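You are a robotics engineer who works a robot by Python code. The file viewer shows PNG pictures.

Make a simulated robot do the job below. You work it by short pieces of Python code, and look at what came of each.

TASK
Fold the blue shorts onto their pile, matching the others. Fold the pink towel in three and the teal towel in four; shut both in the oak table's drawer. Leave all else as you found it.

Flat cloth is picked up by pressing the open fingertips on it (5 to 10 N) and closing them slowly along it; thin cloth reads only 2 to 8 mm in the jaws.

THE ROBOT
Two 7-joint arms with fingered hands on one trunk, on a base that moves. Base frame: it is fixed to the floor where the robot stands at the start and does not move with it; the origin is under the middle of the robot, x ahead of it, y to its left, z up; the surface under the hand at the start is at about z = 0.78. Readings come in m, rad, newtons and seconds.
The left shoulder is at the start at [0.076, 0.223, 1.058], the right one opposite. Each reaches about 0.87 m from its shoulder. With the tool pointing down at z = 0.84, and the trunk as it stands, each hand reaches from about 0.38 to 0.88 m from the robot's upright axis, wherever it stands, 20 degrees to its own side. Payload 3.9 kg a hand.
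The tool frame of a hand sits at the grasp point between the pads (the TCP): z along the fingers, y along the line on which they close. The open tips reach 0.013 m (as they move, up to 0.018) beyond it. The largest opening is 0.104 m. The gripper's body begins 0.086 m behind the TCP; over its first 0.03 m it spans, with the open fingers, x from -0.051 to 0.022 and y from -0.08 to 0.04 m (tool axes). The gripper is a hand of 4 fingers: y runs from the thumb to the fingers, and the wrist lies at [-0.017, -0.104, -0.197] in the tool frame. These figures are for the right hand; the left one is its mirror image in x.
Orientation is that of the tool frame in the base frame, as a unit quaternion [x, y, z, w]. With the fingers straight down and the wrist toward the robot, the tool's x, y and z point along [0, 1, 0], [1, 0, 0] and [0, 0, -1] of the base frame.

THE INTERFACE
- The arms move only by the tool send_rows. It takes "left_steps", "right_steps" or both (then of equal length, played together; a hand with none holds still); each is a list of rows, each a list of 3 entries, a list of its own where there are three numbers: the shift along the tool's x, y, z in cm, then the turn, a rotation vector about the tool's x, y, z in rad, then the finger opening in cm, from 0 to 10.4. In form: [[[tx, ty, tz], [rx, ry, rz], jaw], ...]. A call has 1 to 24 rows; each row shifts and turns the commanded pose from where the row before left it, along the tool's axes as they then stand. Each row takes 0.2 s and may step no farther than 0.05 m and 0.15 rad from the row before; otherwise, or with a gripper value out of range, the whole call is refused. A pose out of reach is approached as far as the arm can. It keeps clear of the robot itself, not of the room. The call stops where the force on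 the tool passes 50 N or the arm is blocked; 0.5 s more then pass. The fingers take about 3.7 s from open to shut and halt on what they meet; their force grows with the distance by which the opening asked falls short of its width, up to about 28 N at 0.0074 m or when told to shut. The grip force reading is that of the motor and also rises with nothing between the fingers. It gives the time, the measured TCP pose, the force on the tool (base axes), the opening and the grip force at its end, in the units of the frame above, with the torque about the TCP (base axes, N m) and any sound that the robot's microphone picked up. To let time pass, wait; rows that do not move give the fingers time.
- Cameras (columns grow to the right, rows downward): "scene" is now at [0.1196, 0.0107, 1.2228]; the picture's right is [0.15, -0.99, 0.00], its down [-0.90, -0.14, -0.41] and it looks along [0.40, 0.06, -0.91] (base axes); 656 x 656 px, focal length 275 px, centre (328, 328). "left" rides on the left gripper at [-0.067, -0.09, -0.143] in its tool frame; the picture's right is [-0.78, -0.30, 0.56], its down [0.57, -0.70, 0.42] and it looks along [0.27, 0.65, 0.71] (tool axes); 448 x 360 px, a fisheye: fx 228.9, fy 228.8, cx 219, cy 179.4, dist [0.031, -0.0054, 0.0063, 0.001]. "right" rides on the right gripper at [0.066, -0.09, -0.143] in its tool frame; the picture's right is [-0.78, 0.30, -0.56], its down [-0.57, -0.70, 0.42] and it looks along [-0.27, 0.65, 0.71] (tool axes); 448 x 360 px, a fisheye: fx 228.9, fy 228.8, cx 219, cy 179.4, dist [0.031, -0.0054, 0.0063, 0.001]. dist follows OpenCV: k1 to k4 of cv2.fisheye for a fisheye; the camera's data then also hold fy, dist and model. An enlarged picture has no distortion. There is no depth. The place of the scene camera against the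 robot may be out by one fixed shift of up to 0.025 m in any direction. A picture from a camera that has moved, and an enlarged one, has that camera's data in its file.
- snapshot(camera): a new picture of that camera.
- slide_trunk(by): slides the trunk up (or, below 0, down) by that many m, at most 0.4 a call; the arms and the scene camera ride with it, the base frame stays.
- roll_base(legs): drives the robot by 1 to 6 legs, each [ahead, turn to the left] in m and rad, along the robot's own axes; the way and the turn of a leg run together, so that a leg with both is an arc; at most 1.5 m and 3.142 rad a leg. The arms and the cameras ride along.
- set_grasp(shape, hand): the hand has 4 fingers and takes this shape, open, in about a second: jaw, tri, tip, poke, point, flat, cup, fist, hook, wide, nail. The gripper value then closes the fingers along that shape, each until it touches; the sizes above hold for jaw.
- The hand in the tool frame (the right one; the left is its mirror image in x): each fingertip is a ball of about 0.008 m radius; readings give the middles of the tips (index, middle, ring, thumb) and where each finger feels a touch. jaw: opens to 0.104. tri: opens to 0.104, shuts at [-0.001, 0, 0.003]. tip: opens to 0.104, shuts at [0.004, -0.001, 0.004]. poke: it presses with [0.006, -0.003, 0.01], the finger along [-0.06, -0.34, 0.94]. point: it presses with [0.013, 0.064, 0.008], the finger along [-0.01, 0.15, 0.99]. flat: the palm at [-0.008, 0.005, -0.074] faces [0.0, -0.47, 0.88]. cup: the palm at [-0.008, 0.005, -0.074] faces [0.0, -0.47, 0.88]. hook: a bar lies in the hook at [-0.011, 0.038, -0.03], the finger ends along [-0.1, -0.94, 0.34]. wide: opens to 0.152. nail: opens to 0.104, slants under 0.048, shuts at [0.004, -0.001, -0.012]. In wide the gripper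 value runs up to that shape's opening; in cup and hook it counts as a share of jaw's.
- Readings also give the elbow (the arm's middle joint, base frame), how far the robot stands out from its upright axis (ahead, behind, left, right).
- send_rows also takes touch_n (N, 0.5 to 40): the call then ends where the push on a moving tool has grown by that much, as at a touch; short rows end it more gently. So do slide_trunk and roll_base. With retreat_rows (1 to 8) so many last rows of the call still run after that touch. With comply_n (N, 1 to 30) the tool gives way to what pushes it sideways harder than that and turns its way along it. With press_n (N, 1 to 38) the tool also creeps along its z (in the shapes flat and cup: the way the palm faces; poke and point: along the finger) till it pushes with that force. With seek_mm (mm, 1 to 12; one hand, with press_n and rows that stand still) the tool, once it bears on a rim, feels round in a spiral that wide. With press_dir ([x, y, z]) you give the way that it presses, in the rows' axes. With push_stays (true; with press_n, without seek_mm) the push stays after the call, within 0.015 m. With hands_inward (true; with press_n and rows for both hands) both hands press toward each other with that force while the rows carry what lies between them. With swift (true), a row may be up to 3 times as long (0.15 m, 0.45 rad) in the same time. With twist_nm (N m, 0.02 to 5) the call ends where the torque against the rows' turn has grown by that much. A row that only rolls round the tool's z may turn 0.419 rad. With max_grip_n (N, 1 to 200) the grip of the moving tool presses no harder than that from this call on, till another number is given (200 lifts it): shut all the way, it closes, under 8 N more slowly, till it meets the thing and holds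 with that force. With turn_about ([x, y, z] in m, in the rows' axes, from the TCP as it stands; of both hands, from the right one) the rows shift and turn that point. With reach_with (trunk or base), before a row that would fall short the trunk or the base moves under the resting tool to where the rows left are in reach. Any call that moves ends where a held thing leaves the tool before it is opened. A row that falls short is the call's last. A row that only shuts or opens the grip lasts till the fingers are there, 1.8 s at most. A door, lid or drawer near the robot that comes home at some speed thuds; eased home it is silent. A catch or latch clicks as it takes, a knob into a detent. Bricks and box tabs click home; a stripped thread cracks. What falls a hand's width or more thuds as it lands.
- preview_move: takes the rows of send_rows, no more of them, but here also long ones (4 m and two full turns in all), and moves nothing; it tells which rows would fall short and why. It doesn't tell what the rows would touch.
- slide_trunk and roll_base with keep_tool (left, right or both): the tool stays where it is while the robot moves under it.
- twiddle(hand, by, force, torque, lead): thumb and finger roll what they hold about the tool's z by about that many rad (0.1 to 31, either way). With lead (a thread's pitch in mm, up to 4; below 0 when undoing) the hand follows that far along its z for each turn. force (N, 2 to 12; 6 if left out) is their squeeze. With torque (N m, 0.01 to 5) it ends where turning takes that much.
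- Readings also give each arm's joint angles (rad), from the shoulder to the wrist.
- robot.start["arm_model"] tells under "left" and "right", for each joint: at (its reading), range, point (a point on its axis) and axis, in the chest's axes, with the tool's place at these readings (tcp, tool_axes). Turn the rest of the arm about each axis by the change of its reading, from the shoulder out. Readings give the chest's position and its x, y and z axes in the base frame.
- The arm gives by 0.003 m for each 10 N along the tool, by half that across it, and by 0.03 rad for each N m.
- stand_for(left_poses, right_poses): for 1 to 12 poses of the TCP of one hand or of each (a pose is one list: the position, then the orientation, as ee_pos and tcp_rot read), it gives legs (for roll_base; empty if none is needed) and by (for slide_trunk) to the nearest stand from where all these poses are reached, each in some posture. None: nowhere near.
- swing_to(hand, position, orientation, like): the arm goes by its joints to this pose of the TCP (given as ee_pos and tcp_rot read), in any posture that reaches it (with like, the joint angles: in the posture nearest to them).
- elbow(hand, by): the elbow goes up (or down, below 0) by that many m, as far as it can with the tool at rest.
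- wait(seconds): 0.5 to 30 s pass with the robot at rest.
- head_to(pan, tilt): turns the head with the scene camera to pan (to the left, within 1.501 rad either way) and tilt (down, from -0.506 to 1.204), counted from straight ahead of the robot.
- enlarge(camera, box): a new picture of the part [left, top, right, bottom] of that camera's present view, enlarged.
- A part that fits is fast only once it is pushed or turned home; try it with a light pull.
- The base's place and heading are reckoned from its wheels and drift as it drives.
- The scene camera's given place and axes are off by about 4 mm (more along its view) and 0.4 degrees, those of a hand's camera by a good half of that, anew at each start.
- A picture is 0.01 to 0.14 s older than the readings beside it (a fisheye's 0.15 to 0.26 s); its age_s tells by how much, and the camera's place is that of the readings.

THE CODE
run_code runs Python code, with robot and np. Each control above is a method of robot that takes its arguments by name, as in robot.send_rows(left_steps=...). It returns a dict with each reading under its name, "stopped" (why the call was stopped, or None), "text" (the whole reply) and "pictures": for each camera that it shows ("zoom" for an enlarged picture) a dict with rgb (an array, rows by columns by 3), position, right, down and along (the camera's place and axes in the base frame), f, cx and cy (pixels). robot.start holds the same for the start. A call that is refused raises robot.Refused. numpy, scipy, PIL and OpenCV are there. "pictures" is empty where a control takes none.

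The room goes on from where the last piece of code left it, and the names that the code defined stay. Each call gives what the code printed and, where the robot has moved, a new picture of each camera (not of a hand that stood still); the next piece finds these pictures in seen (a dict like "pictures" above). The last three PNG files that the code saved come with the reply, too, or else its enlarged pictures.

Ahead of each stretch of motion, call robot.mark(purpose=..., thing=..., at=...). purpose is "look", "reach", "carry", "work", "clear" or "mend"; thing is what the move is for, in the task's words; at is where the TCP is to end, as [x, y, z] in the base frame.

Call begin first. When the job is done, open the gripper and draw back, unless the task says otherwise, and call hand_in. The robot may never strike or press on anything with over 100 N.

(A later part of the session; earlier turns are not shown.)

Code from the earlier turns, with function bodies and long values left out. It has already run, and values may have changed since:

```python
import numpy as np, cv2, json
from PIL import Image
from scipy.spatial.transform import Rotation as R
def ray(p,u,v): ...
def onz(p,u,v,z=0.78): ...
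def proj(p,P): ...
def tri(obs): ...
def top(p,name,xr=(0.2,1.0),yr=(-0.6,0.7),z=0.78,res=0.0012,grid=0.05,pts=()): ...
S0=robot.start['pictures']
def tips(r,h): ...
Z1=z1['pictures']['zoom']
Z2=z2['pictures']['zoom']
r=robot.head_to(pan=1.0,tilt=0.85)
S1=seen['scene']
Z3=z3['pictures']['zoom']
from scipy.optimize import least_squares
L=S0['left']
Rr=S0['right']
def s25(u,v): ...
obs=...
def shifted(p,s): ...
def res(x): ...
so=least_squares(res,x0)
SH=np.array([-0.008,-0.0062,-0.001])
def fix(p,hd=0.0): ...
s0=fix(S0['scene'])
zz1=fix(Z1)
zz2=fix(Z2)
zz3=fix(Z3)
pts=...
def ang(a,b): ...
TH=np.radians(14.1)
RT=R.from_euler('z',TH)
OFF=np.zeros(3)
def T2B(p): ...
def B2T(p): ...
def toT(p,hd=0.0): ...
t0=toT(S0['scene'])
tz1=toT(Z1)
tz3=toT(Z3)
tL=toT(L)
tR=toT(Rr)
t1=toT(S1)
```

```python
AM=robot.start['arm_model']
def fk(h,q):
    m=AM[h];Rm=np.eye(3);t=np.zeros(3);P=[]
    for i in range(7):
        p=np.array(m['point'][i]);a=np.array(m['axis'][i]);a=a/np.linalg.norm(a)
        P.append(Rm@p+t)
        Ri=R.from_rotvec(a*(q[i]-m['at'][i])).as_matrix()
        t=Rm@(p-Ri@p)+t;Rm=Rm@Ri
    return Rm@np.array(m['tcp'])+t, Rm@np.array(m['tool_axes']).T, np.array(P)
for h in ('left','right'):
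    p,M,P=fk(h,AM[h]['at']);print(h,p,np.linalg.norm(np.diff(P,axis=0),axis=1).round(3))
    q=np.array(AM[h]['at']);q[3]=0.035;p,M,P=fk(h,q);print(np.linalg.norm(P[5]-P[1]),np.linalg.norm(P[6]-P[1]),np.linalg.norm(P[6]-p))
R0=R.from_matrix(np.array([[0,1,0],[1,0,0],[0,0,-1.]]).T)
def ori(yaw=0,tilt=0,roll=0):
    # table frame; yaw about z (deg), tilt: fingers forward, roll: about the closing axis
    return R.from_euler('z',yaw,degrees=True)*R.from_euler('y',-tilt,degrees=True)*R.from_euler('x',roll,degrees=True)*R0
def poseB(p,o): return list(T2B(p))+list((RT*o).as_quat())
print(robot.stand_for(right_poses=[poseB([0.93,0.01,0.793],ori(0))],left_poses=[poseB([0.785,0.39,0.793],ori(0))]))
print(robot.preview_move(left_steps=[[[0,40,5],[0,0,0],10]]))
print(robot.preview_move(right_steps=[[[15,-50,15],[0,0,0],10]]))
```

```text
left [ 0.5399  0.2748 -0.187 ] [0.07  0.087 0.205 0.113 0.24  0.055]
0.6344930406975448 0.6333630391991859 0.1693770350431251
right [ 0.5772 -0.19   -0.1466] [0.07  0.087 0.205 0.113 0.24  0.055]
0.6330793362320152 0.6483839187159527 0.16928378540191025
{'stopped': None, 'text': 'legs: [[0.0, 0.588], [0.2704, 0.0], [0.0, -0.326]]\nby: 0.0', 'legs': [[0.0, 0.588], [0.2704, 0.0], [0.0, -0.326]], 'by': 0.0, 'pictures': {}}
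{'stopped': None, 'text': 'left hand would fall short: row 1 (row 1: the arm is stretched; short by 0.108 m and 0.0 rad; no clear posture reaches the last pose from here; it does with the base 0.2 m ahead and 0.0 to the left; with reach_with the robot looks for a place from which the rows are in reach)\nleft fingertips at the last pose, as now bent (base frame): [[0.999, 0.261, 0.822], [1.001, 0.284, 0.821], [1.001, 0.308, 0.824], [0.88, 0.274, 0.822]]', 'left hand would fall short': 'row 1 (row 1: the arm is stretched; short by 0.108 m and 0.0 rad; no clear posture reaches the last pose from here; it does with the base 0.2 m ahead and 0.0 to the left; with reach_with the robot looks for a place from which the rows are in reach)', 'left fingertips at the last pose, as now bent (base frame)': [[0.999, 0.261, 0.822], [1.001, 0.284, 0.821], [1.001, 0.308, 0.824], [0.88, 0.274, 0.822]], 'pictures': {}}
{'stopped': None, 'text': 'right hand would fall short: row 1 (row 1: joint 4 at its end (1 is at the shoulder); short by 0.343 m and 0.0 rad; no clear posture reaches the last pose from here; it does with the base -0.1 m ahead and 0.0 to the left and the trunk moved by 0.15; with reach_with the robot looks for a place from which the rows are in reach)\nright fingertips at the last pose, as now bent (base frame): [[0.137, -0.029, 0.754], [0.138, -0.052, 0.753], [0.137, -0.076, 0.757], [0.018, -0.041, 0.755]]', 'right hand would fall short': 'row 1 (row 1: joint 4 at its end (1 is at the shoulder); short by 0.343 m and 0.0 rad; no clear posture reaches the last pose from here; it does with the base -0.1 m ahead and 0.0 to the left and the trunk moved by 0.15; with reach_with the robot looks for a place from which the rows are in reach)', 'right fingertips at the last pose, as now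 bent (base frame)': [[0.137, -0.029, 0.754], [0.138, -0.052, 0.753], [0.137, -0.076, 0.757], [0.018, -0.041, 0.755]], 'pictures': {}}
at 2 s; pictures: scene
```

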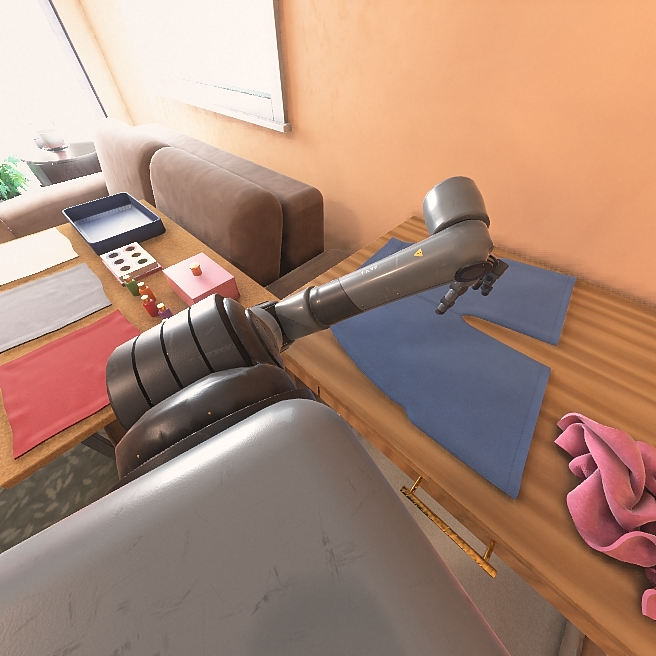

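```python
last=r
def curB(h): return np.array(last[h+'_ee_pos']),R.from_quat(last[h+'_tcp_rot'])
def rowsB(h,way,jaw=10):
    p,o=curB(h);rows=[]
    for P,O in way:
        rows.append([list(o.inv().apply(np.array(P)-p)*100),list((o.inv()*O).as_rotvec()),jaw]);p=np.array(P);o=O
    return rows
for h,sg in (('left',1),('right',-1)):
  for z in (0.9,0.76,0.66):
    for yaw,tilt in ((-90*sg,45),(-130*sg,45),(-90*sg,0)):
        O=ori(yaw,tilt)
        way=[([0.40,0.05*sg,z],O)]+[([x,0,z],O) for x in np.arange(0.3,-0.05,-0.03)]
        t=robot.preview_move(**{h+'_steps':rowsB(h,way,0)})['text']
        print(h,z,yaw,tilt,t[:230].replace('\n',' '))
```

```text
left 0.9 -90 45 left hand would fall short: row 2, 3, 4, 5, 6, 7, 8, 9, 10, 11, 12, 13 (row 2: joint 4, 5 at its end (1 is at the shoulder); short by 0.026 m and 0.0 rad; the last pose is in reach with the trunk moved by -0.3 m; with reach_with t
left 0.9 -130 45 left hand would fall short: row 6, 7, 8, 9, 10, 11, 12, 13 (row 6: joint 4, 5 at its end (1 is at the shoulder); short by 0.007 m and 0.0 rad; no clear posture reaches the last pose from here; it does with the base -0.1 m ahead an
left 0.9 -90 0 left hand would fall short: row 2, 3, 4, 5, 6, 7, 8, 9, 10, 11, 12, 13 (row 2: joint 4, 6 at its end (1 is at the shoulder); short by 0.06 m and 0.0 rad; the last pose is in reach with the trunk moved by -0.45 m; with reach_with t
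left 0.76 -90 45 every row is in reach left fingertips at the last pose, as now bent (base frame): [[-0.042, -0.043, 0.799], [-0.019, -0.045, 0.799], [0.005, -0.042, 0.802], [-0.03, 0.042, 0.716]]
left 0.76 -130 45 left hand would fall short: row 11, 12, 13 (row 11: joint 4, 5 at its end (1 is at the shoulder); short by 0.021 m and 0.0 rad; no clear posture reaches the last pose from here; it does with the base -0.1 m ahead and 0.0 to the le
left 0.76 -90 0 left hand would fall short: row 5, 6, 7, 8, 9, 10, 11, 12, 13 (row 5: the arm would meet the robot's body; short by 0.005 m and 0.0 rad; no clear posture reaches the last pose from here; it does with the base -0.1 m ahead and 0.0 
left 0.66 -90 45 every row is in reach left fingertips at the last pose, as now bent (base frame): [[-0.042, -0.043, 0.699], [-0.019, -0.045, 0.699], [0.005, -0.042, 0.702], [-0.03, 0.042, 0.616]]
left 0.66 -130 45 left hand would fall short: row 13 (row 13: the arm would meet the robot's body; short by 0.024 m and 0.0 rad; no clear posture reaches the last pose from here; it does with the base -0.1 m ahead and 0.0 to the left; with reach_wi
left 0.66 -90 0 left hand would fall short: row 8, 9, 10, 11, 12, 13 (row 8: the arm would meet the robot's body; short by 0.015 m and 0.0 rad; no clear posture reaches the last pose from here; it does with the base -0.1 m ahead and 0.0 to the le
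right 0.9 90 45 right hand would fall short: row 1, 2, 3, 4, 5, 6, 7, 8, 9, 10, 11, 12, 13 (row 1: joint 7 at its end (1 is at the shoulder); short by 0.131 m and 1.012 rad; the last pose is in reach with the trunk moved by -0.3 m; with reach_wit
right 0.9 130 45 right hand would fall short: row 1, 2, 3, 4, 5, 6, 7, 8, 9, 10, 11, 12, 13 (row 1: joint 7 at its end (1 is at the shoulder); short by 0.17 m and 1.745 rad; no clear posture reaches the last pose from here; it does with the base -
right 0.9 90 0 right hand would fall short: row 1, 2, 3, 4, 5, 6, 7, 8, 9, 10, 11, 12, 13 (row 1: joint 7 at its end (1 is at the shoulder); short by 0.122 m and 0.855 rad; the last pose is in reach with the trunk moved by -0.45 m; with reach_wi
right 0.76 90 45 right hand would fall short: row 1, 9, 10, 11, 12, 13 (row 1: joint 7 at its end (1 is at the shoulder); short by 0.164 m and 1.03 rad; another posture of the arm reaches the last pose; with reach_with the robot looks for a place 
right 0.76 130 45 right hand would fall short: row 1, 2, 3, 4, 5, 6, 7, 8, 9, 10, 11, 12, 13 (row 1: joint 7 at its end (1 is at the shoulder); short by 0.204 m and 1.763 rad; no clear posture reaches the last pose from here; it does with the base 
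right 0.76 90 0 right hand would fall short: row 1, 2, 3, 5, 6, 7, 8, 9, 10, 11, 12, 13 (row 1: joint 7 at its end (1 is at the shoulder); short by 0.14 m and 0.82 rad; no clear posture reaches the last pose from here; it does with the base -0.1 
right 0.66 90 45 right hand would fall short: row 9, 10, 11, 12, 13 (row 9: joint 5, 7 at its end (1 is at the shoulder); short by 0.031 m and 0.0 rad; the last pose is in reach with the trunk moved by -0.1 m; with reach_with the robot looks for a
right 0.66 130 45 right hand would fall short: row 1, 2, 3, 4, 5, 6, 7, 8, 9, 10, 11, 12, 13 (row 1: joint 7 at its end (1 is at the shoulder); short by 0.255 m and 1.763 rad; no clear posture reaches the last pose from here; it does with the base 
right 0.66 90 0 right hand would fall short: row 1, 2, 8, 9, 10, 11, 12, 13 (row 1: joint 7 at its end (1 is at the shoulder); short by 0.171 m and 0.803 rad; no clear posture reaches the last pose from here; it does with the base -0.1 m ahead an
at 2 s; pictures: scene
```

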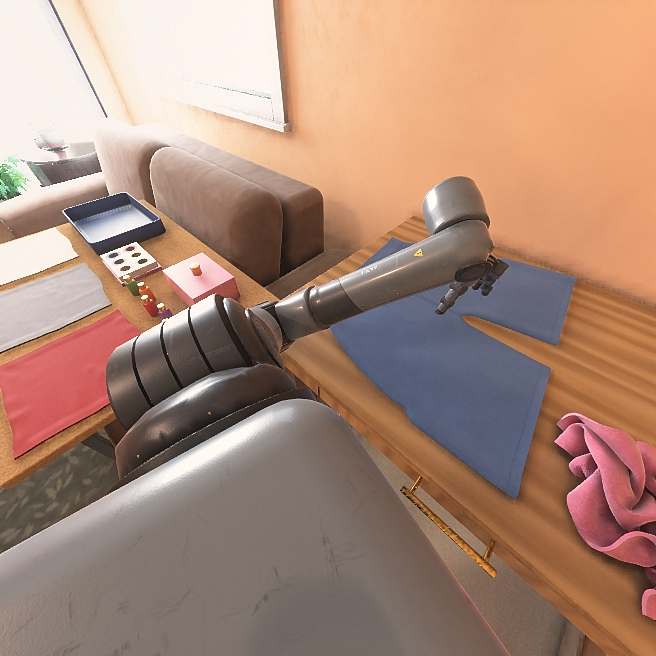

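```python
from scipy.spatial.transform import Slerp
from scipy.interpolate import PchipInterpolator
def upd(r):
    global last
    if 'left_ee_pos' in r: last=r
    return r
def cur(h):
    p,o=curB(h);return B2T(p),RT.inv()*o
def hd(): return last['robot x, y, heading'][2]
def baseT():
    x,y,a=last['robot x, y, heading'];p=B2T([x,y,0]);return np.array([p[0],p[1],np.degrees(a-TH)])
def ypr(o):
    e=(o*R0.inv()).as_euler('ZYX',degrees=True);return np.array([e[0],-e[1],e[2]]).round(1)
def show(r=None):
    if r is not None: upd(r)
    r=last
    print('t',r['clock'],'stopped',r['stopped'],'base',baseT().round(3),'chest z',r['chest position'][2], {k:v for k,v in r.items() if 'sound' in k or 'short' in k})
    for h in ('left','right'):
        p,o=cur(h)
        print(' ',h,p.round(3),ypr(o),'F',RT.inv().apply(r[h+'_contact_force']).round(1),'w',r[h+'_grip_width'],'g',r[h+'_gripper_force'],'q',np.round(r[h+'_joint angles'],2),'elb',B2T(r[h+'_elbow']).round(2))
    known=('clock','left_','right_','trunk travel','robot x','stands out','chest','head pan')
    ex=[l for l in r['text'].split('\n') if not l.startswith(known) or 'touch' in l.split(':')[0]]
    if ex: print('  ',ex)
def snap(c='scene'): return toT(robot.snapshot(camera=c)['pictures'][c],hd())
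def zoom(box,c='scene'): return toT(robot.enlarge(camera=c,box=[int(b) for b in box])['pictures']['zoom'],hd())
robot.mark(purpose='reach',thing='blue shorts',at=list(T2B([0.77,0.0,1.06])))
show(robot.slide_trunk(by=0.15))
show(robot.roll_base(legs=[[0,0.45],[0.165,0]]))
show(robot.head_to(pan=0.0,tilt=1.0))
s=snap();top(s,'t0.png',xr=(0.2,1.1),yr=(-0.7,0.6),z=0.785)
```

```text
t 3.9 stopped None base [-2.0000e-03 -1.0000e-03 -1.3814e+01] chest z 1.2074 {}
  left [0.591 0.134 1.019] [-14.3   0.5  -0.2] F [-0.2  0.1  0. ] w 0.1036 g 0.1 q [ 0.27  0.76 -0.12  2.24  0.6  -1.65  0.58] elb [0.27 0.36 1.01]
  right [ 0.514 -0.325  1.06 ] [-13.9   0.5  -0. ] F [0.  0.1 0.1] w 0.1037 g 0.0 q [ 0.96  1.26 -0.67  1.87 -2.03  1.34 -2.37] elb [ 0.13 -0.51  1.2 ]
t 7.3 stopped None base [ 0.164  0.034 11.569] chest z 1.2073 {}
  left [0.637 0.41  1.02 ] [11.4  0.5 -0.1] F [-0.3  0.3 -0.3] w 0.1037 g 0.1 q [ 0.28  0.77 -0.12  2.24  0.6  -1.65  0.58] elb [0.25 0.47 1.02]
  right [ 0.766 -0.037  1.061] [11.6  0.5  0. ] F [-0.4 -0.2 -0.1] w 0.1037 g 0.1 q [ 0.96  1.26 -0.67  1.87 -2.03  1.34 -2.37] elb [ 0.5  -0.37  1.2 ]
t 8.9 stopped None base [ 0.164  0.034 11.626] chest z 1.2075 {}
  left [0.637 0.41  1.02 ] [11.4  0.5 -0.1] F [-0.1  0.   0. ] w 0.1037 g 0.1 q [ 0.28  0.77 -0.12  2.24  0.6  -1.65  0.58] elb [0.25 0.47 1.02]
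  right [ 0.767 -0.037  1.06 ] [11.6  0.5  0. ] F [-0.2 -0.   0.2] w 0.1037 g 0.2 q [ 0.96  1.26 -0.67  1.87 -2.03  1.34 -2.37] elb [ 0.5  -0.37  1.2 ]
at 9 s; pictures: scene, right, left, t0.png
```

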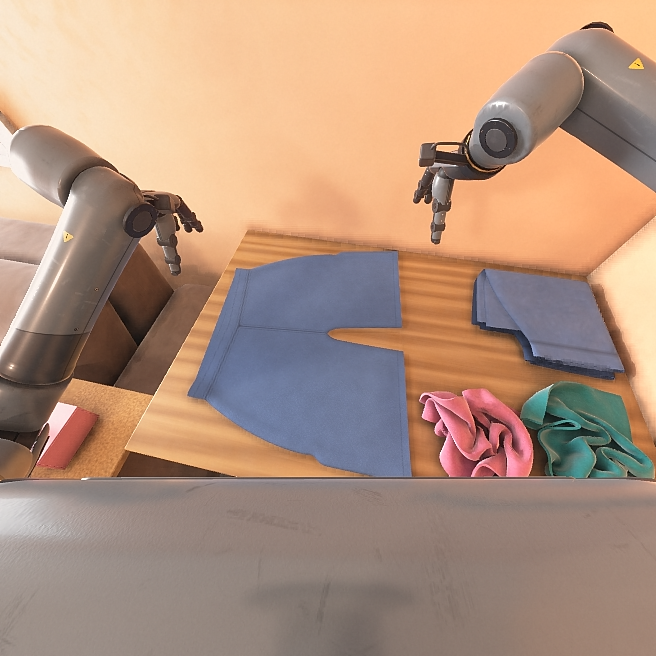

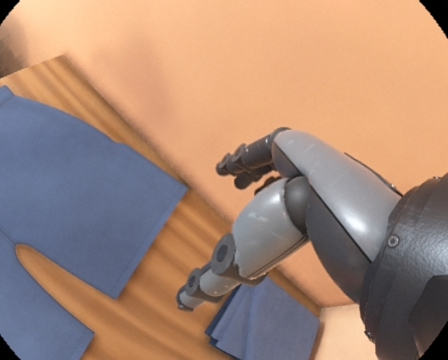

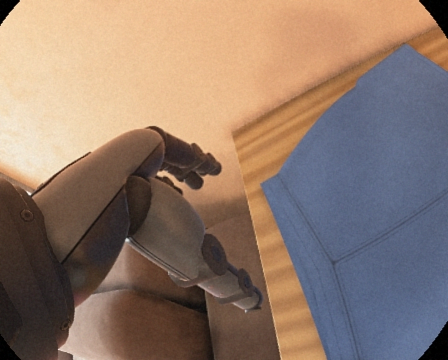

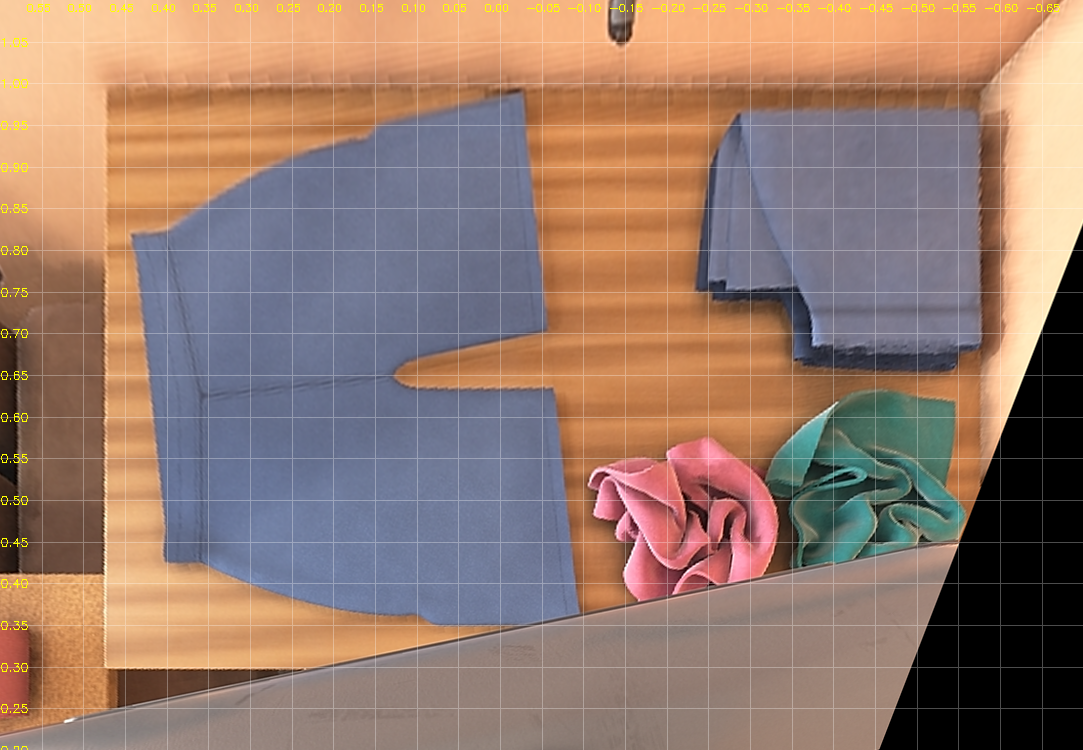

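```python
zp=zoom([455,230,645,420]);Image.fromarray(zp['rgb']).save('zp.png')
cr=snap('right');cl=snap('left')
a=top(cr,None,xr=(0.55,1.05),yr=(-0.6,0.5),z=0.785,res=0.001);b=top(cl,None,xr=(0.55,1.05),yr=(-0.6,0.5),z=0.785,res=0.001)
Image.fromarray(np.vstack([a,b])).save('t1.png')
def chestT():
    M=np.array(last['chest axes']).T
    return B2T(last['chest position']),RT.inv().as_matrix()@M
def ik(h,p,o,q0,base=None,w=0.02):
    if base is None: c,M=chestT()
    else: c=np.array([base[0],base[1],base[3]]);M=R.from_euler('z',base[2],degrees=True).as_matrix()
    pl=M.T@(np.array(p)-c);Ol=M.T@o.as_matrix();rg=np.array(AM[h]['range'])
    def f(q):
        t,Rm,P=fk(h,q);return np.r_[(t-pl)*10,R.from_matrix(Ol.T@Rm).as_rotvec(),w*(q-q0)]
    s=least_squares(f,np.clip(q0,rg[:,0]+.06,rg[:,1]-.06),bounds=(rg[:,0]+.05,rg[:,1]-.05))
    t,Rm,P=fk(h,s.x)
    return s.x,np.linalg.norm(t-pl),np.linalg.norm(s.fun[3:6]),P@M.T+c
ql=np.array(last['left_joint angles']);qr=np.array(last['right_joint angles'])
for q0 in (ql,qr):
    q,e,ea,P=ik('right',[0.93,0.0,0.80],ori(6),q0);print(q.round(2),round(e,4),round(ea,3),P[3].round(2))
    q,e,ea,P=ik('right',[0.40,-0.06,0.82],ori(6,45),q,base=[-0.12,-0.02,11.6,1.207]);print(q.round(2),round(e,4),round(ea,3),P[3].round(2))
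    q,e,ea,P=ik('right',[0.61,0.12,0.80],ori(96),q,base=[0.15,-0.1,40,1.207]);print(q.round(2),round(e,4),round(ea,3),P[3].round(2))
    q,e,ea,P=ik('right',[0.92,-0.5,0.83],ori(0),q,base=[0.2,-0.2,-10,1.207]);print(q.round(2),round(e,4),round(ea,3),P[3].round(2))
```

```text
[ 0.75  0.32 -0.57  0.97  0.28 -0.95  0.68] 0.0001 0.0 [ 0.51 -0.17  1.02]
[ 0.07  0.79 -1.05  1.82 -1.16 -1.09  1.95] 0.0 0.001 [ 0.06 -0.4   0.99]
[ 0.86  1.17 -1.36  1.69 -1.53  0.46  2.68] 0.0 0.002 [ 0.63 -0.29  1.15]
[ 1.49  0.56 -2.35  0.72 -0.46  0.3   2.95] 0.0001 0.005 [ 0.52 -0.54  1.2 ]
[ 0.97  0.57 -0.88  0.77 -2.35  0.79 -2.6 ] 0.0001 0.001 [ 0.55 -0.21  1.09]
[-0.4   0.39 -0.18  1.93 -2.81  0.07 -2.95] 0.0056 0.327 [-0.08 -0.34  0.95]
[ 1.77  0.89 -2.36  1.75 -2.46 -0.06 -2.01] 0.0001 0.003 [ 0.63 -0.14  1.3 ]
[ 1.25  0.63 -1.55  0.67 -1.54  0.54 -2.95] 0.001 0.033 [ 0.5  -0.57  1.15]
at 9 s; pictures: zp.png, t1.png
```

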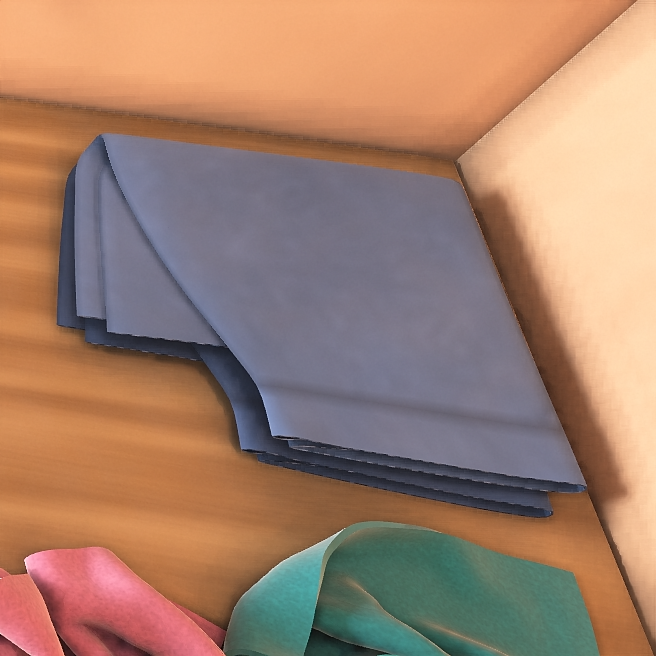

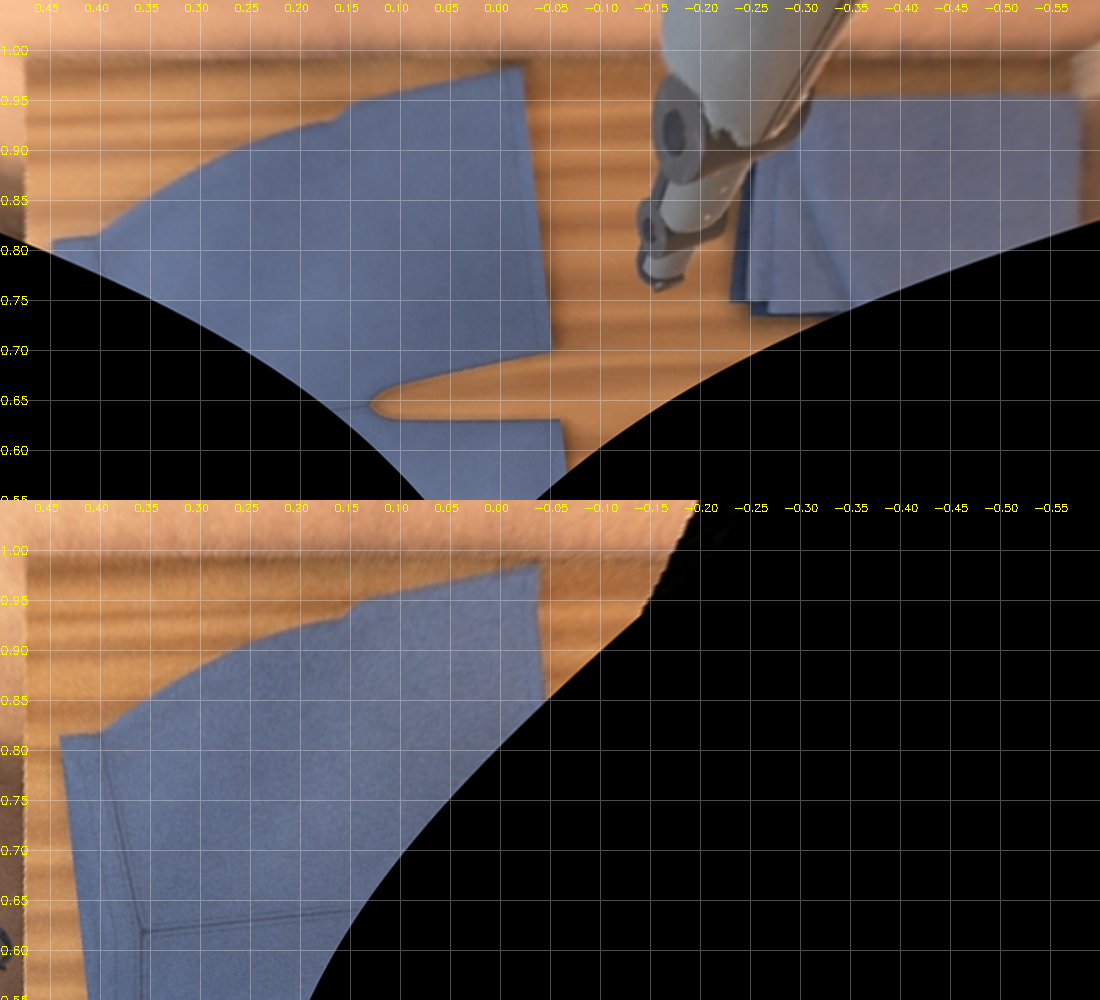

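```python
print('pile',[tri(o)[0].round(3) for o in ([(tz1,76,83),(zp,102,135),(tR,*s25(480,137))],[(tz1,255,288),(zp,273,436),(tR,*s25(521,403))],[(tz1,79,232),(zp,77,317),(tR,*s25(384,238))],[(tz1,502,267),(zp,586,486)],[(tz1,64,251),(zp,58,325),(tR,*s25(368,250))],[(tz1,104,235),(zp,107,332)])])
print(onz(zp,460,183,0.812).round(3),onz(zp,586,486,0.803).round(3))
def handpts(h,t,Rm):
    sg=1 if h=='right' else -1
    B=np.array([[x*sg,y,z] for x in(-.051,.025) for y in(-.069,.075) for z in(-.129,.012)]+[[.09*sg,-.11,-.15]])
    return B@Rm.T+t
c,M=chestT()
for tgt in ([0.80,-0.01,0.95],[0.75,-0.02,0.98],[0.86,0,0.92]):
    q1,e,ea,P=ik('right',tgt,ori(6),ql);print(q1.round(2),e,P[3].round(2))
    out=[]
    for u in np.linspace(0,1,11):
        t,Rm,P=fk('right',qr+(q1-qr)*u);H=handpts('right',M@t+c,M@Rm);out.append([H[:,0].max(),H[:,2].min(),(P@M.T+c)[3,1],*(M@t+c)])
    print(np.array(out).round(2).T)
```

```text
pile [array([ 0.934, -0.275,  0.809]), array([ 0.675, -0.368,  0.796]), array([ 0.748, -0.243,  0.801]), array([ 0.677, -0.563,  0.799]), array([ 0.751, -0.237,  0.782]), array([ 0.737, -0.262,  0.803])]
[ 0.934 -0.547  0.812] [ 0.674 -0.558  0.803]
[ 0.51  0.54 -0.48  1.89  0.29 -1.55  0.79] 1.2189718045538638e-05 [ 0.47 -0.26  1.  ]
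[[ 0.85  0.83  0.81  0.8   0.8   0.84  0.89  0.93  0.96  0.95  0.88]
 [ 1.05  1.05  1.09  1.14  1.16  1.19  1.17  1.11  1.08  0.99  0.94]
 [-0.37 -0.36 -0.35 -0.34 -0.33 -0.32 -0.31 -0.29 -0.28 -0.27 -0.26]
 [ 0.77  0.73  0.7   0.7   0.74  0.79  0.85  0.89  0.9   0.86  0.8 ]
 [-0.04  0.07  0.14  0.17  0.15  0.1   0.04  0.   -0.02 -0.02 -0.01]
 [ 1.06  1.09  1.16  1.25  1.32  1.34  1.31  1.24  1.13  1.03  0.95]]
[ 0.44  0.59 -0.46  2.11  0.31 -1.69  0.84] 9.310968096429402e-06 [ 0.45 -0.28  1.  ]
[[ 0.85  0.82  0.8   0.78  0.77  0.81  0.85  0.89  0.92  0.9   0.83]
 [ 1.05  1.05  1.1   1.15  1.17  1.21  1.18  1.13  1.09  1.01  0.97]
 [-0.37 -0.36 -0.35 -0.35 -0.34 -0.33 -0.32 -0.31 -0.3  -0.29 -0.28]
 [ 0.77  0.72  0.69  0.68  0.71  0.76  0.82  0.85  0.85  0.82  0.75]
 [-0.04  0.08  0.15  0.17  0.15  0.1   0.04 -0.   -0.02 -0.03 -0.02]
 [ 1.06  1.09  1.17  1.26  1.33  1.36  1.33  1.25  1.15  1.05  0.98]]
[ 0.62  0.47 -0.5   1.59  0.29 -1.39  0.74] 2.0553094945506912e-05 [ 0.49 -0.23  1.01]
[[ 0.85  0.84  0.83  0.83  0.84  0.89  0.94  0.98  1.01  1.01  0.94]
 [ 1.05  1.05  1.09  1.14  1.16  1.18  1.17  1.1   1.06  0.97  0.91]
 [-0.37 -0.36 -0.35 -0.33 -0.32 -0.31 -0.29 -0.28 -0.26 -0.24 -0.23]
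 [ 0.77  0.74  0.73  0.74  0.78  0.84  0.9   0.95  0.95  0.92  0.86]
 [-0.04  0.07  0.14  0.16  0.15  0.1   0.04  0.   -0.02 -0.02  0.  ]
 [ 1.06  1.09  1.16  1.25  1.31  1.33  1.3   1.22  1.12  1.01  0.92]]
at 9 s; pictures: none, as the robot has not moved
```

```python
tgt=[0.74,-0.01,0.97]
q1,e,ea,P=ik('right',tgt,ori(6),ql)
robot.mark(purpose='reach',thing='blue shorts, far hem corner',at=list(T2B([0.93,0.0,0.80])))
pb=poseB(tgt,ori(6))
try:
    show(robot.swing_to(hand='right',position=[float(x) for x in pb[:3]],orientation=[float(x) for x in pb[3:]],like=[float(x) for x in q1]))
except robot.Refused as e: print('refused',e)
```

```text
t 13.8 stopped None base [ 0.164  0.034 11.626] chest z 1.2077 {}
  left [0.637 0.41  1.02 ] [11.4  0.5 -0.1] F [-0.1  0.2  0. ] w 0.1037 g 0.1 q [ 0.28  0.77 -0.12  2.24  0.6  -1.65  0.58] elb [0.25 0.47 1.02]
  right [ 0.74  -0.009  0.97 ] [ 5.9 -0.3  0.1] F [0.  0.2 0.1] w 0.1038 g 0.0 q [ 0.42  0.55 -0.49  2.12  0.26 -1.7   0.85] elb [ 0.45 -0.27  0.99]
at 14 s; pictures: scene, right
```

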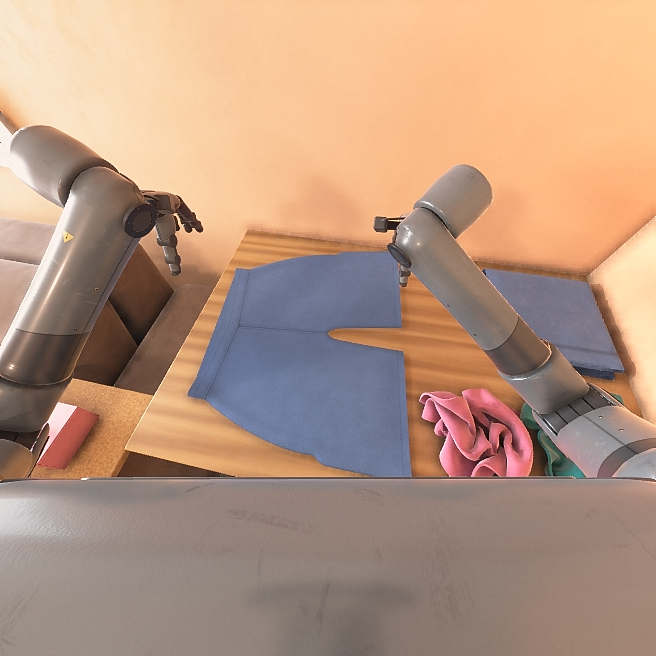

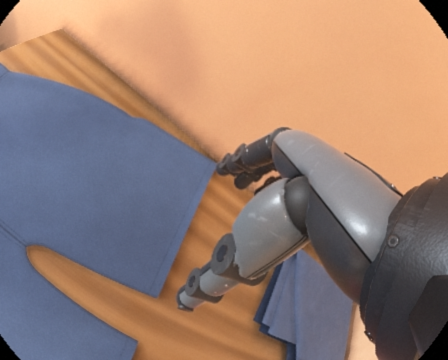

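```python
JAW={'left':10.4,'right':10.4}
def mkrows(h,poses):
    p,o=cur(h);rows=[]
    for P,O,j in poses:
        rows.append([[float(x) for x in o.inv().apply(np.array(P)-p)*100],[float(x) for x in (o.inv()*O).as_rotvec()],float(np.clip(j,0,15.2))]);p=np.array(P,float);o=O
    return rows
def plan(left=None,right=None,step=0.035,astep=0.11,ease=True,nmin=1):
    W={h:w for h,w in (('left',left),('right',right)) if w}
    K={}
    for h,w in W.items():
        p,o=cur(h);ks=[(p,o,JAW[h])]
        for e in w:
            e=list(e)+[None]*(3-len(e))
            ks.append((np.array(e[0],float) if e[0] is not None else ks[-1][0],e[1] if e[1] is not None else ks[-1][1],e[2] if e[2] is not None else ks[-1][2]))
        K[h]=ks
    n=len(next(iter(K.values())));assert all(len(k)==n for k in K.values())
    d=[max(max(np.linalg.norm(k[i+1][0]-k[i][0])/step,(k[i][1].inv()*k[i+1][1]).magnitude()/astep,abs(k[i+1][2]-k[i][2])/0.9,1e-3) for k in K.values()) for i in range(n-1)]
    t=np.r_[0,np.cumsum(d)];N=max(nmin,int(np.ceil(t[-1]))+(1 if ease and t[-1]>2 else 0))
    while True:
        u=np.arange(1,N+1)/N
        if ease and N>3:
            v=np.ones(N);v[0]=v[-1]=0.5;u=np.cumsum(v)/v.sum()
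        tt=np.minimum(u*t[-1],t[-1]);out={};ok=True
        for h,k in K.items():
            P=PchipInterpolator(t,np.array([e[0] for e in k]))(tt);O=Slerp(t,R.concatenate([e[1] for e in k]))(tt);J=np.interp(tt,t,[e[2] for e in k])
            out[h]=[(P[i],O[i],J[i]) for i in range(N)]
            rows=mkrows(h,out[h])
            if max(np.linalg.norm(r_[0]) for r_ in rows)>4.9 or max(np.linalg.norm(r_[1]) for r_ in rows)>0.147: ok=False
        if ok: return out
        N+=1
def prev(pl):
    N=len(next(iter(pl.values())));idx=np.unique(np.linspace(0,N-1,min(N,24)).round().astype(int))
    t=robot.preview_move(**{h+'_steps':mkrows(h,[pl[h][i] for i in idx]) for h in pl})['text']
    return [l for l in t.split('\n') if 'fingertips' not in l]
def run(pl,check=True,quiet=False,**kw):
    if check:
        t=prev(pl)
        if any('fall short' in l for l in t): print('NOT RUN',t);raise RuntimeError('short')
    N=len(next(iter(pl.values())));nc=int(np.ceil(N/24));sz=int(np.ceil(N/nc))
    for i in range(0,N,sz):
        r=upd(robot.send_rows(**{h+'_steps':mkrows(h,pl[h][i:i+sz]) for h in pl},**kw))
        for h in pl: JAW[h]=float(pl[h][i:i+sz][-1][2])
        if r['stopped']: break
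    if not quiet or r['stopped']: show()
    return r
def go(left=None,right=None,step=0.035,astep=0.11,ease=True,nmin=1,**kw): return run(plan(left,right,step,astep,ease,nmin),**kw)
def mark(p,t,at): robot.mark(purpose=p,thing=t,at=[float(x) for x in T2B(at)])
gR=np.array([0.926,0.014,0.812]);gL=np.array([0.779,0.381,0.812])
mark('reach','blue shorts, far hem and waist corners',gR)
go(left=[(gL+[-0.01,0,0.06],ori(6),6),(gL,None,6)],right=[(gR+[-0.015,0,0.06],ori(6),6),(gR,None,6)])
print(B2T(tips(last,'right')).round(3),B2T(tips(last,'left')).round(3))
```

```text
t 16.1 stopped None base [ 0.164  0.034 11.626] chest z 1.2077 {}
  left [0.779 0.381 0.812] [ 5.9 -0.2 -0.1] F [-0.1  0.1 -0.1] w 0.057 g 0.0 q [ 0.48  0.52 -0.51  1.44  0.41 -1.04  0.47] elb [0.33 0.41 1.  ]
  right [0.927 0.014 0.813] [ 6.   0.2 -0.1] F [-0.2  0.5  0.2] w 0.0545 g 0.1 q [ 0.76  0.34 -0.61  1.01  0.28 -0.99  0.73] elb [ 0.51 -0.17  1.03]
   ["left joints allow a turn about the tool's z of: [1.396, -1.745]", "right joints allow a turn about the tool's z of: [0.873, -0.873]"]
[[ 0.961  0.028  0.809]
 [ 0.963  0.007  0.809]
 [ 0.968 -0.015  0.813]
 [ 0.893  0.01   0.81 ]] [[0.816 0.375 0.808]
 [0.814 0.395 0.809]
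 [0.813 0.418 0.812]
 [0.743 0.377 0.809]]
at 16 s; pictures: scene, right, left
```

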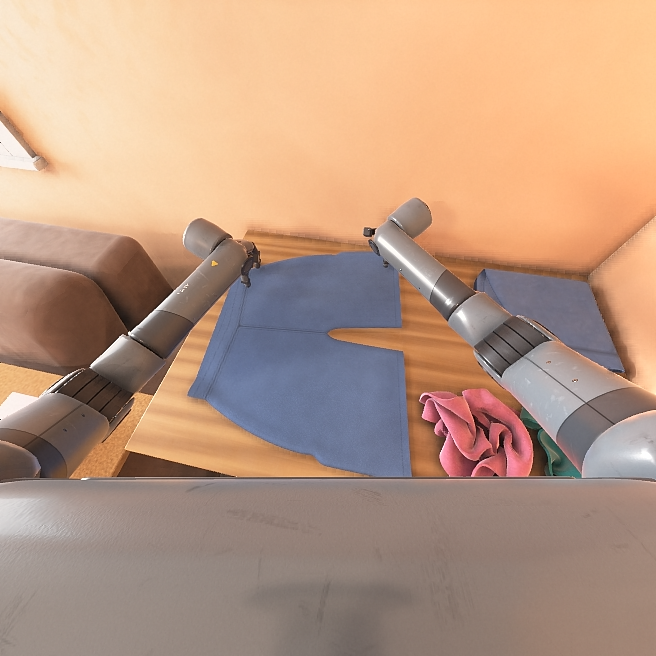

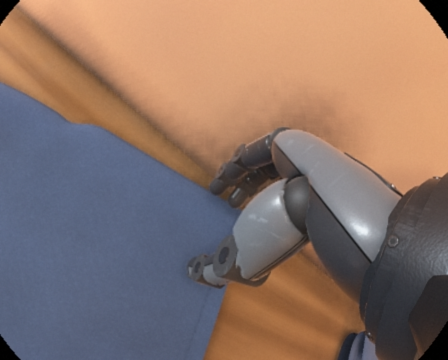

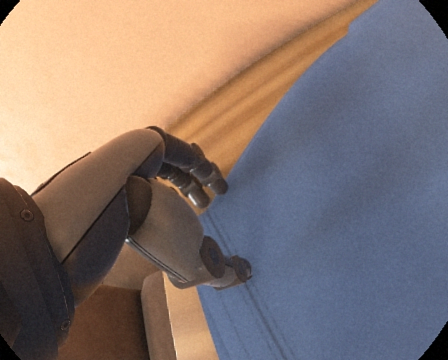

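```python
def still(hs,n=3,jaw=None,**kw):
    if jaw is not None:
        for h in hs: JAW[h]=jaw
    r=upd(robot.send_rows(**{h+'_steps':[[[0,0,0],[0,0,0],JAW[h]]]*n for h in hs},**kw));return r
both=('left','right')
r=upd(robot.send_rows(**{h+'_steps':[[[0,0,0.6],[0,0,0],6]]*2+[[[0,0,0],[0,0,0],6]]*3 for h in both},press_n=7))
show();print(r['text'])
```

```text
t 17.6 stopped None base [ 0.164  0.034 11.626] chest z 1.2076 {}
  left [0.779 0.381 0.798] [5.8 0.5 0.1] F [-0.6  0.7  7.2] w 0.0598 g 0.1 q [ 0.48  0.51 -0.52  1.4   0.39 -1.    0.47] elb [0.32 0.41 0.99]
  right [0.927 0.014 0.797] [ 6.   0.6 -0. ] F [ 0.6 -0.7  6.9] w 0.0592 g 0.0 q [ 0.77  0.32 -0.63  0.94  0.27 -0.93  0.73] elb [ 0.51 -0.17  1.03]
   ["left joints allow a turn about the tool's z of: [1.222, -1.745]", "right joints allow a turn about the tool's z of: [0.873, -0.873]"]
clock: 17.6
left_ee_pos: [0.6627, 0.5595, 0.7984]
left_tcp_rot: [0.574, 0.819, 0.004, 0.002]
left_contact_force: [-0.7, 0.5, 7.2]
left_mean force: [-0.45, 0.57, 7.65]
left_wrist_torque: [0.04, -0.11, 0.02]
left_grip_width: 0.0598
left_gripper_force: 0.1
left_shape: jaw
left_fingertips: [[-0.0106, 0.0378, 0.0045], [0.0104, 0.037, 0.0039], [0.0335, 0.0381, 0.0001], [0.0004, -0.0382, 0.0029]]
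left_joint angles: [0.476, 0.506, -0.517, 1.405, 0.387, -0.997, 0.471]
left_elbow: [0.2149, 0.4769, 0.9911]
right_ee_pos: [0.8955, 0.2393, 0.7968]
right_tcp_rot: [0.573, 0.82, 0.004, 0.003]
right_contact_force: [0.7, -0.5, 6.9]
right_mean force: [0.51, -0.27, 5.84]
right_wrist_torque: [-0.06, 0.04, 0.02]
right_grip_width: 0.0592
right_gripper_force: 0.0
right_shape: jaw
right_fingertips: [[0.0094, 0.0382, 0.0036], [-0.011, 0.0369, 0.0036], [-0.033, 0.0376, 0.0001], [0.0004, -0.0392, 0.0022]]
right_joint angles: [0.766, 0.316, -0.627, 0.944, 0.272, -0.932, 0.731]
right_elbow: [0.5379, -0.0372, 1.026]
left joints allow a turn about the tool's z of: [1.222, -1.745]
right joints allow a turn about the tool's z of: [0.873, -0.873]
trunk travel left (down, up): [-0.66, 0.28]
robot x, y, heading: [0.1506, 0.0727, 0.449]
stands out: [0.81, 0.24, 0.42, 0.35]
chest position: [0.148, 0.0711, 1.2076]
chest axes: [[0.9015, 0.4329, 0.0019], [-0.4329, 0.9015, 0.0001], [-0.0017, -0.0009, 1.0]]
head pan, tilt: [0.0, 1.0]
at 18 s; pictures: scene, right, left
```

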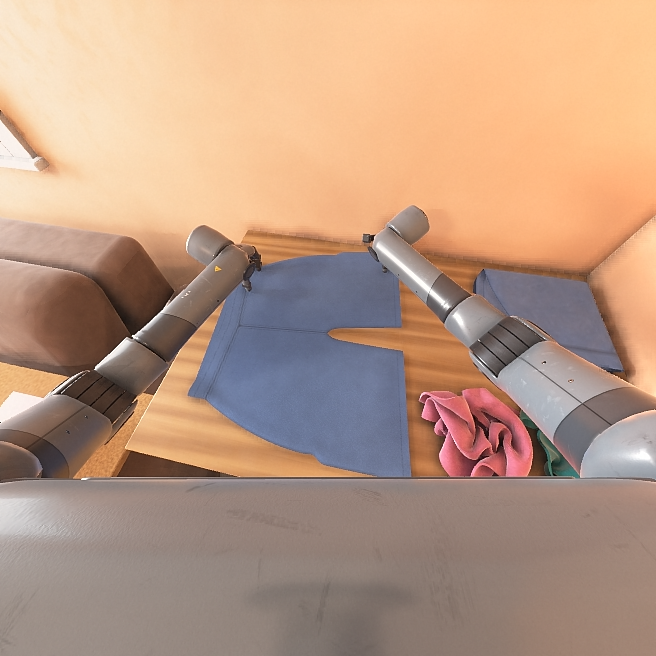

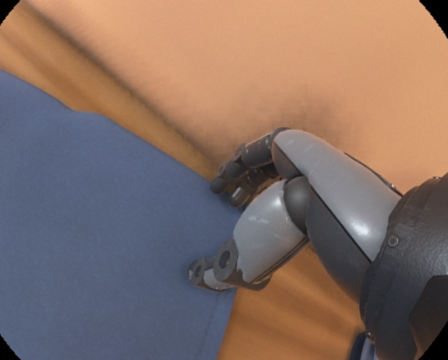

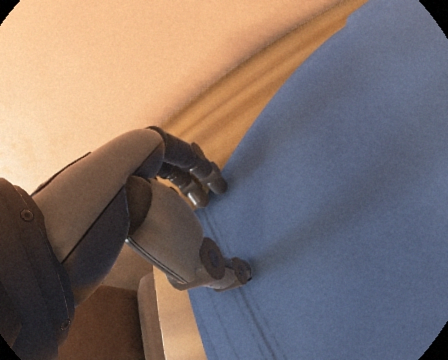

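```python
def pinch(hs,shift=-2.0,press=7,rate=0.5,extra=3,**kw):
    steps={}
    n=max(int(np.ceil(JAW[h]/rate)) for h in hs)
    for h in hs:
        sh=shift[h] if isinstance(shift,dict) else shift
        steps[h+'_steps']=[[[0,sh/n,0],[0,0,0],float(JAW[h]*(1-(i+1)/n))] for i in range(n)]+[[[0,0,0],[0,0,0],0]]*extra
        JAW[h]=0.0
    if press: kw['press_n']=press
    r=upd(robot.send_rows(**steps,**kw));show();return r
mark('work','blue shorts: pinch the far edge',gR+[-0.02,0,-0.015])
pinch(both)
zoom([150,130,290,300],'right');zoom([158,130,298,300],'left');
```

```text
t 20.8 stopped None base [ 0.164  0.034 11.569] chest z 1.2076 {}
  left [0.761 0.378 0.799] [ 5.9  0.5 -0.2] F [ 2.7 -0.7  8. ] w 0.0086 g 28.2 q [ 0.41  0.53 -0.5   1.5   0.37 -1.02  0.49] elb [0.31 0.41 0.98]
  right [0.907 0.013 0.796] [6.  0.8 0.1] F [1.9 1.5 7. ] w 0.0128 g 27.9 q [ 0.68  0.34 -0.61  1.09  0.23 -0.98  0.76] elb [ 0.5  -0.18  1.01]
   ["left joints allow a turn about the tool's z of: [1.571, -1.92]", "right joints allow a turn about the tool's z of: [1.047, -1.047]"]
at 21 s; pictures: scene, right, left, 049_zoom.png, 050_zoom.png
```

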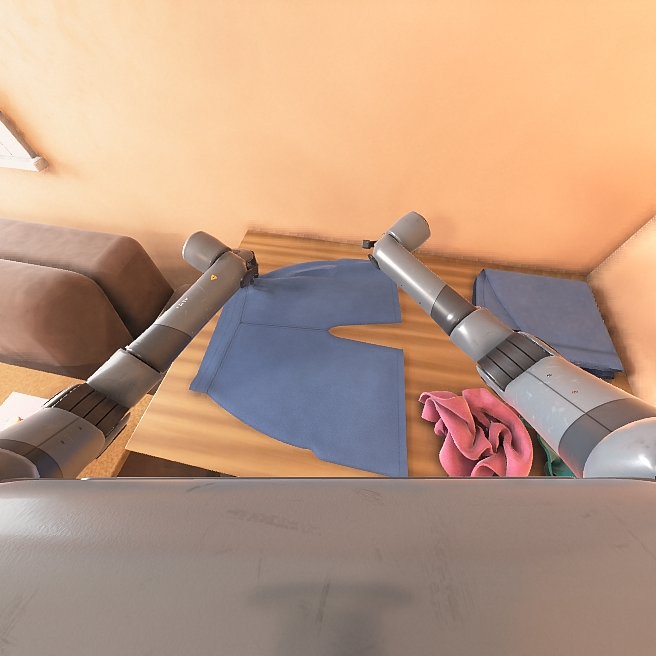

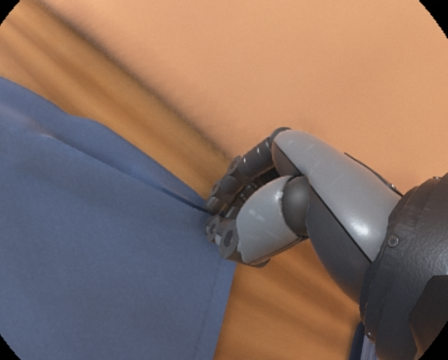

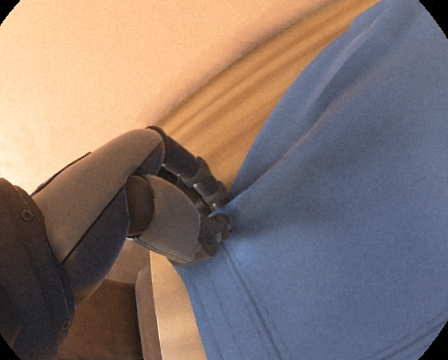

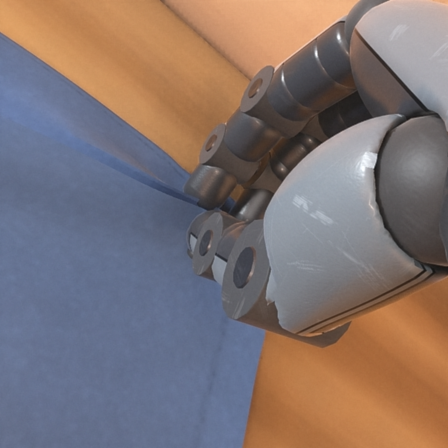

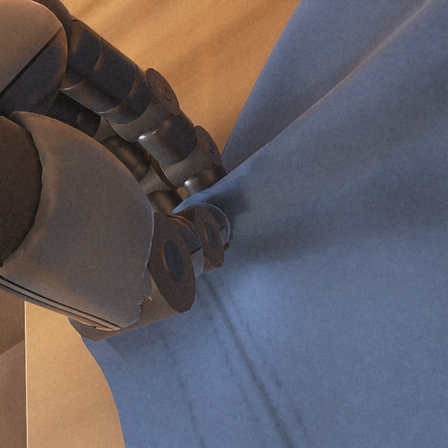

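```python
s=zoom([160,220,440,500]);top(s,'t0.png',xr=(0.28,1.02),yr=(-0.2,0.5),z=0.785,res=0.0008)
```

```text
at 21 s; pictures: t0.png
```

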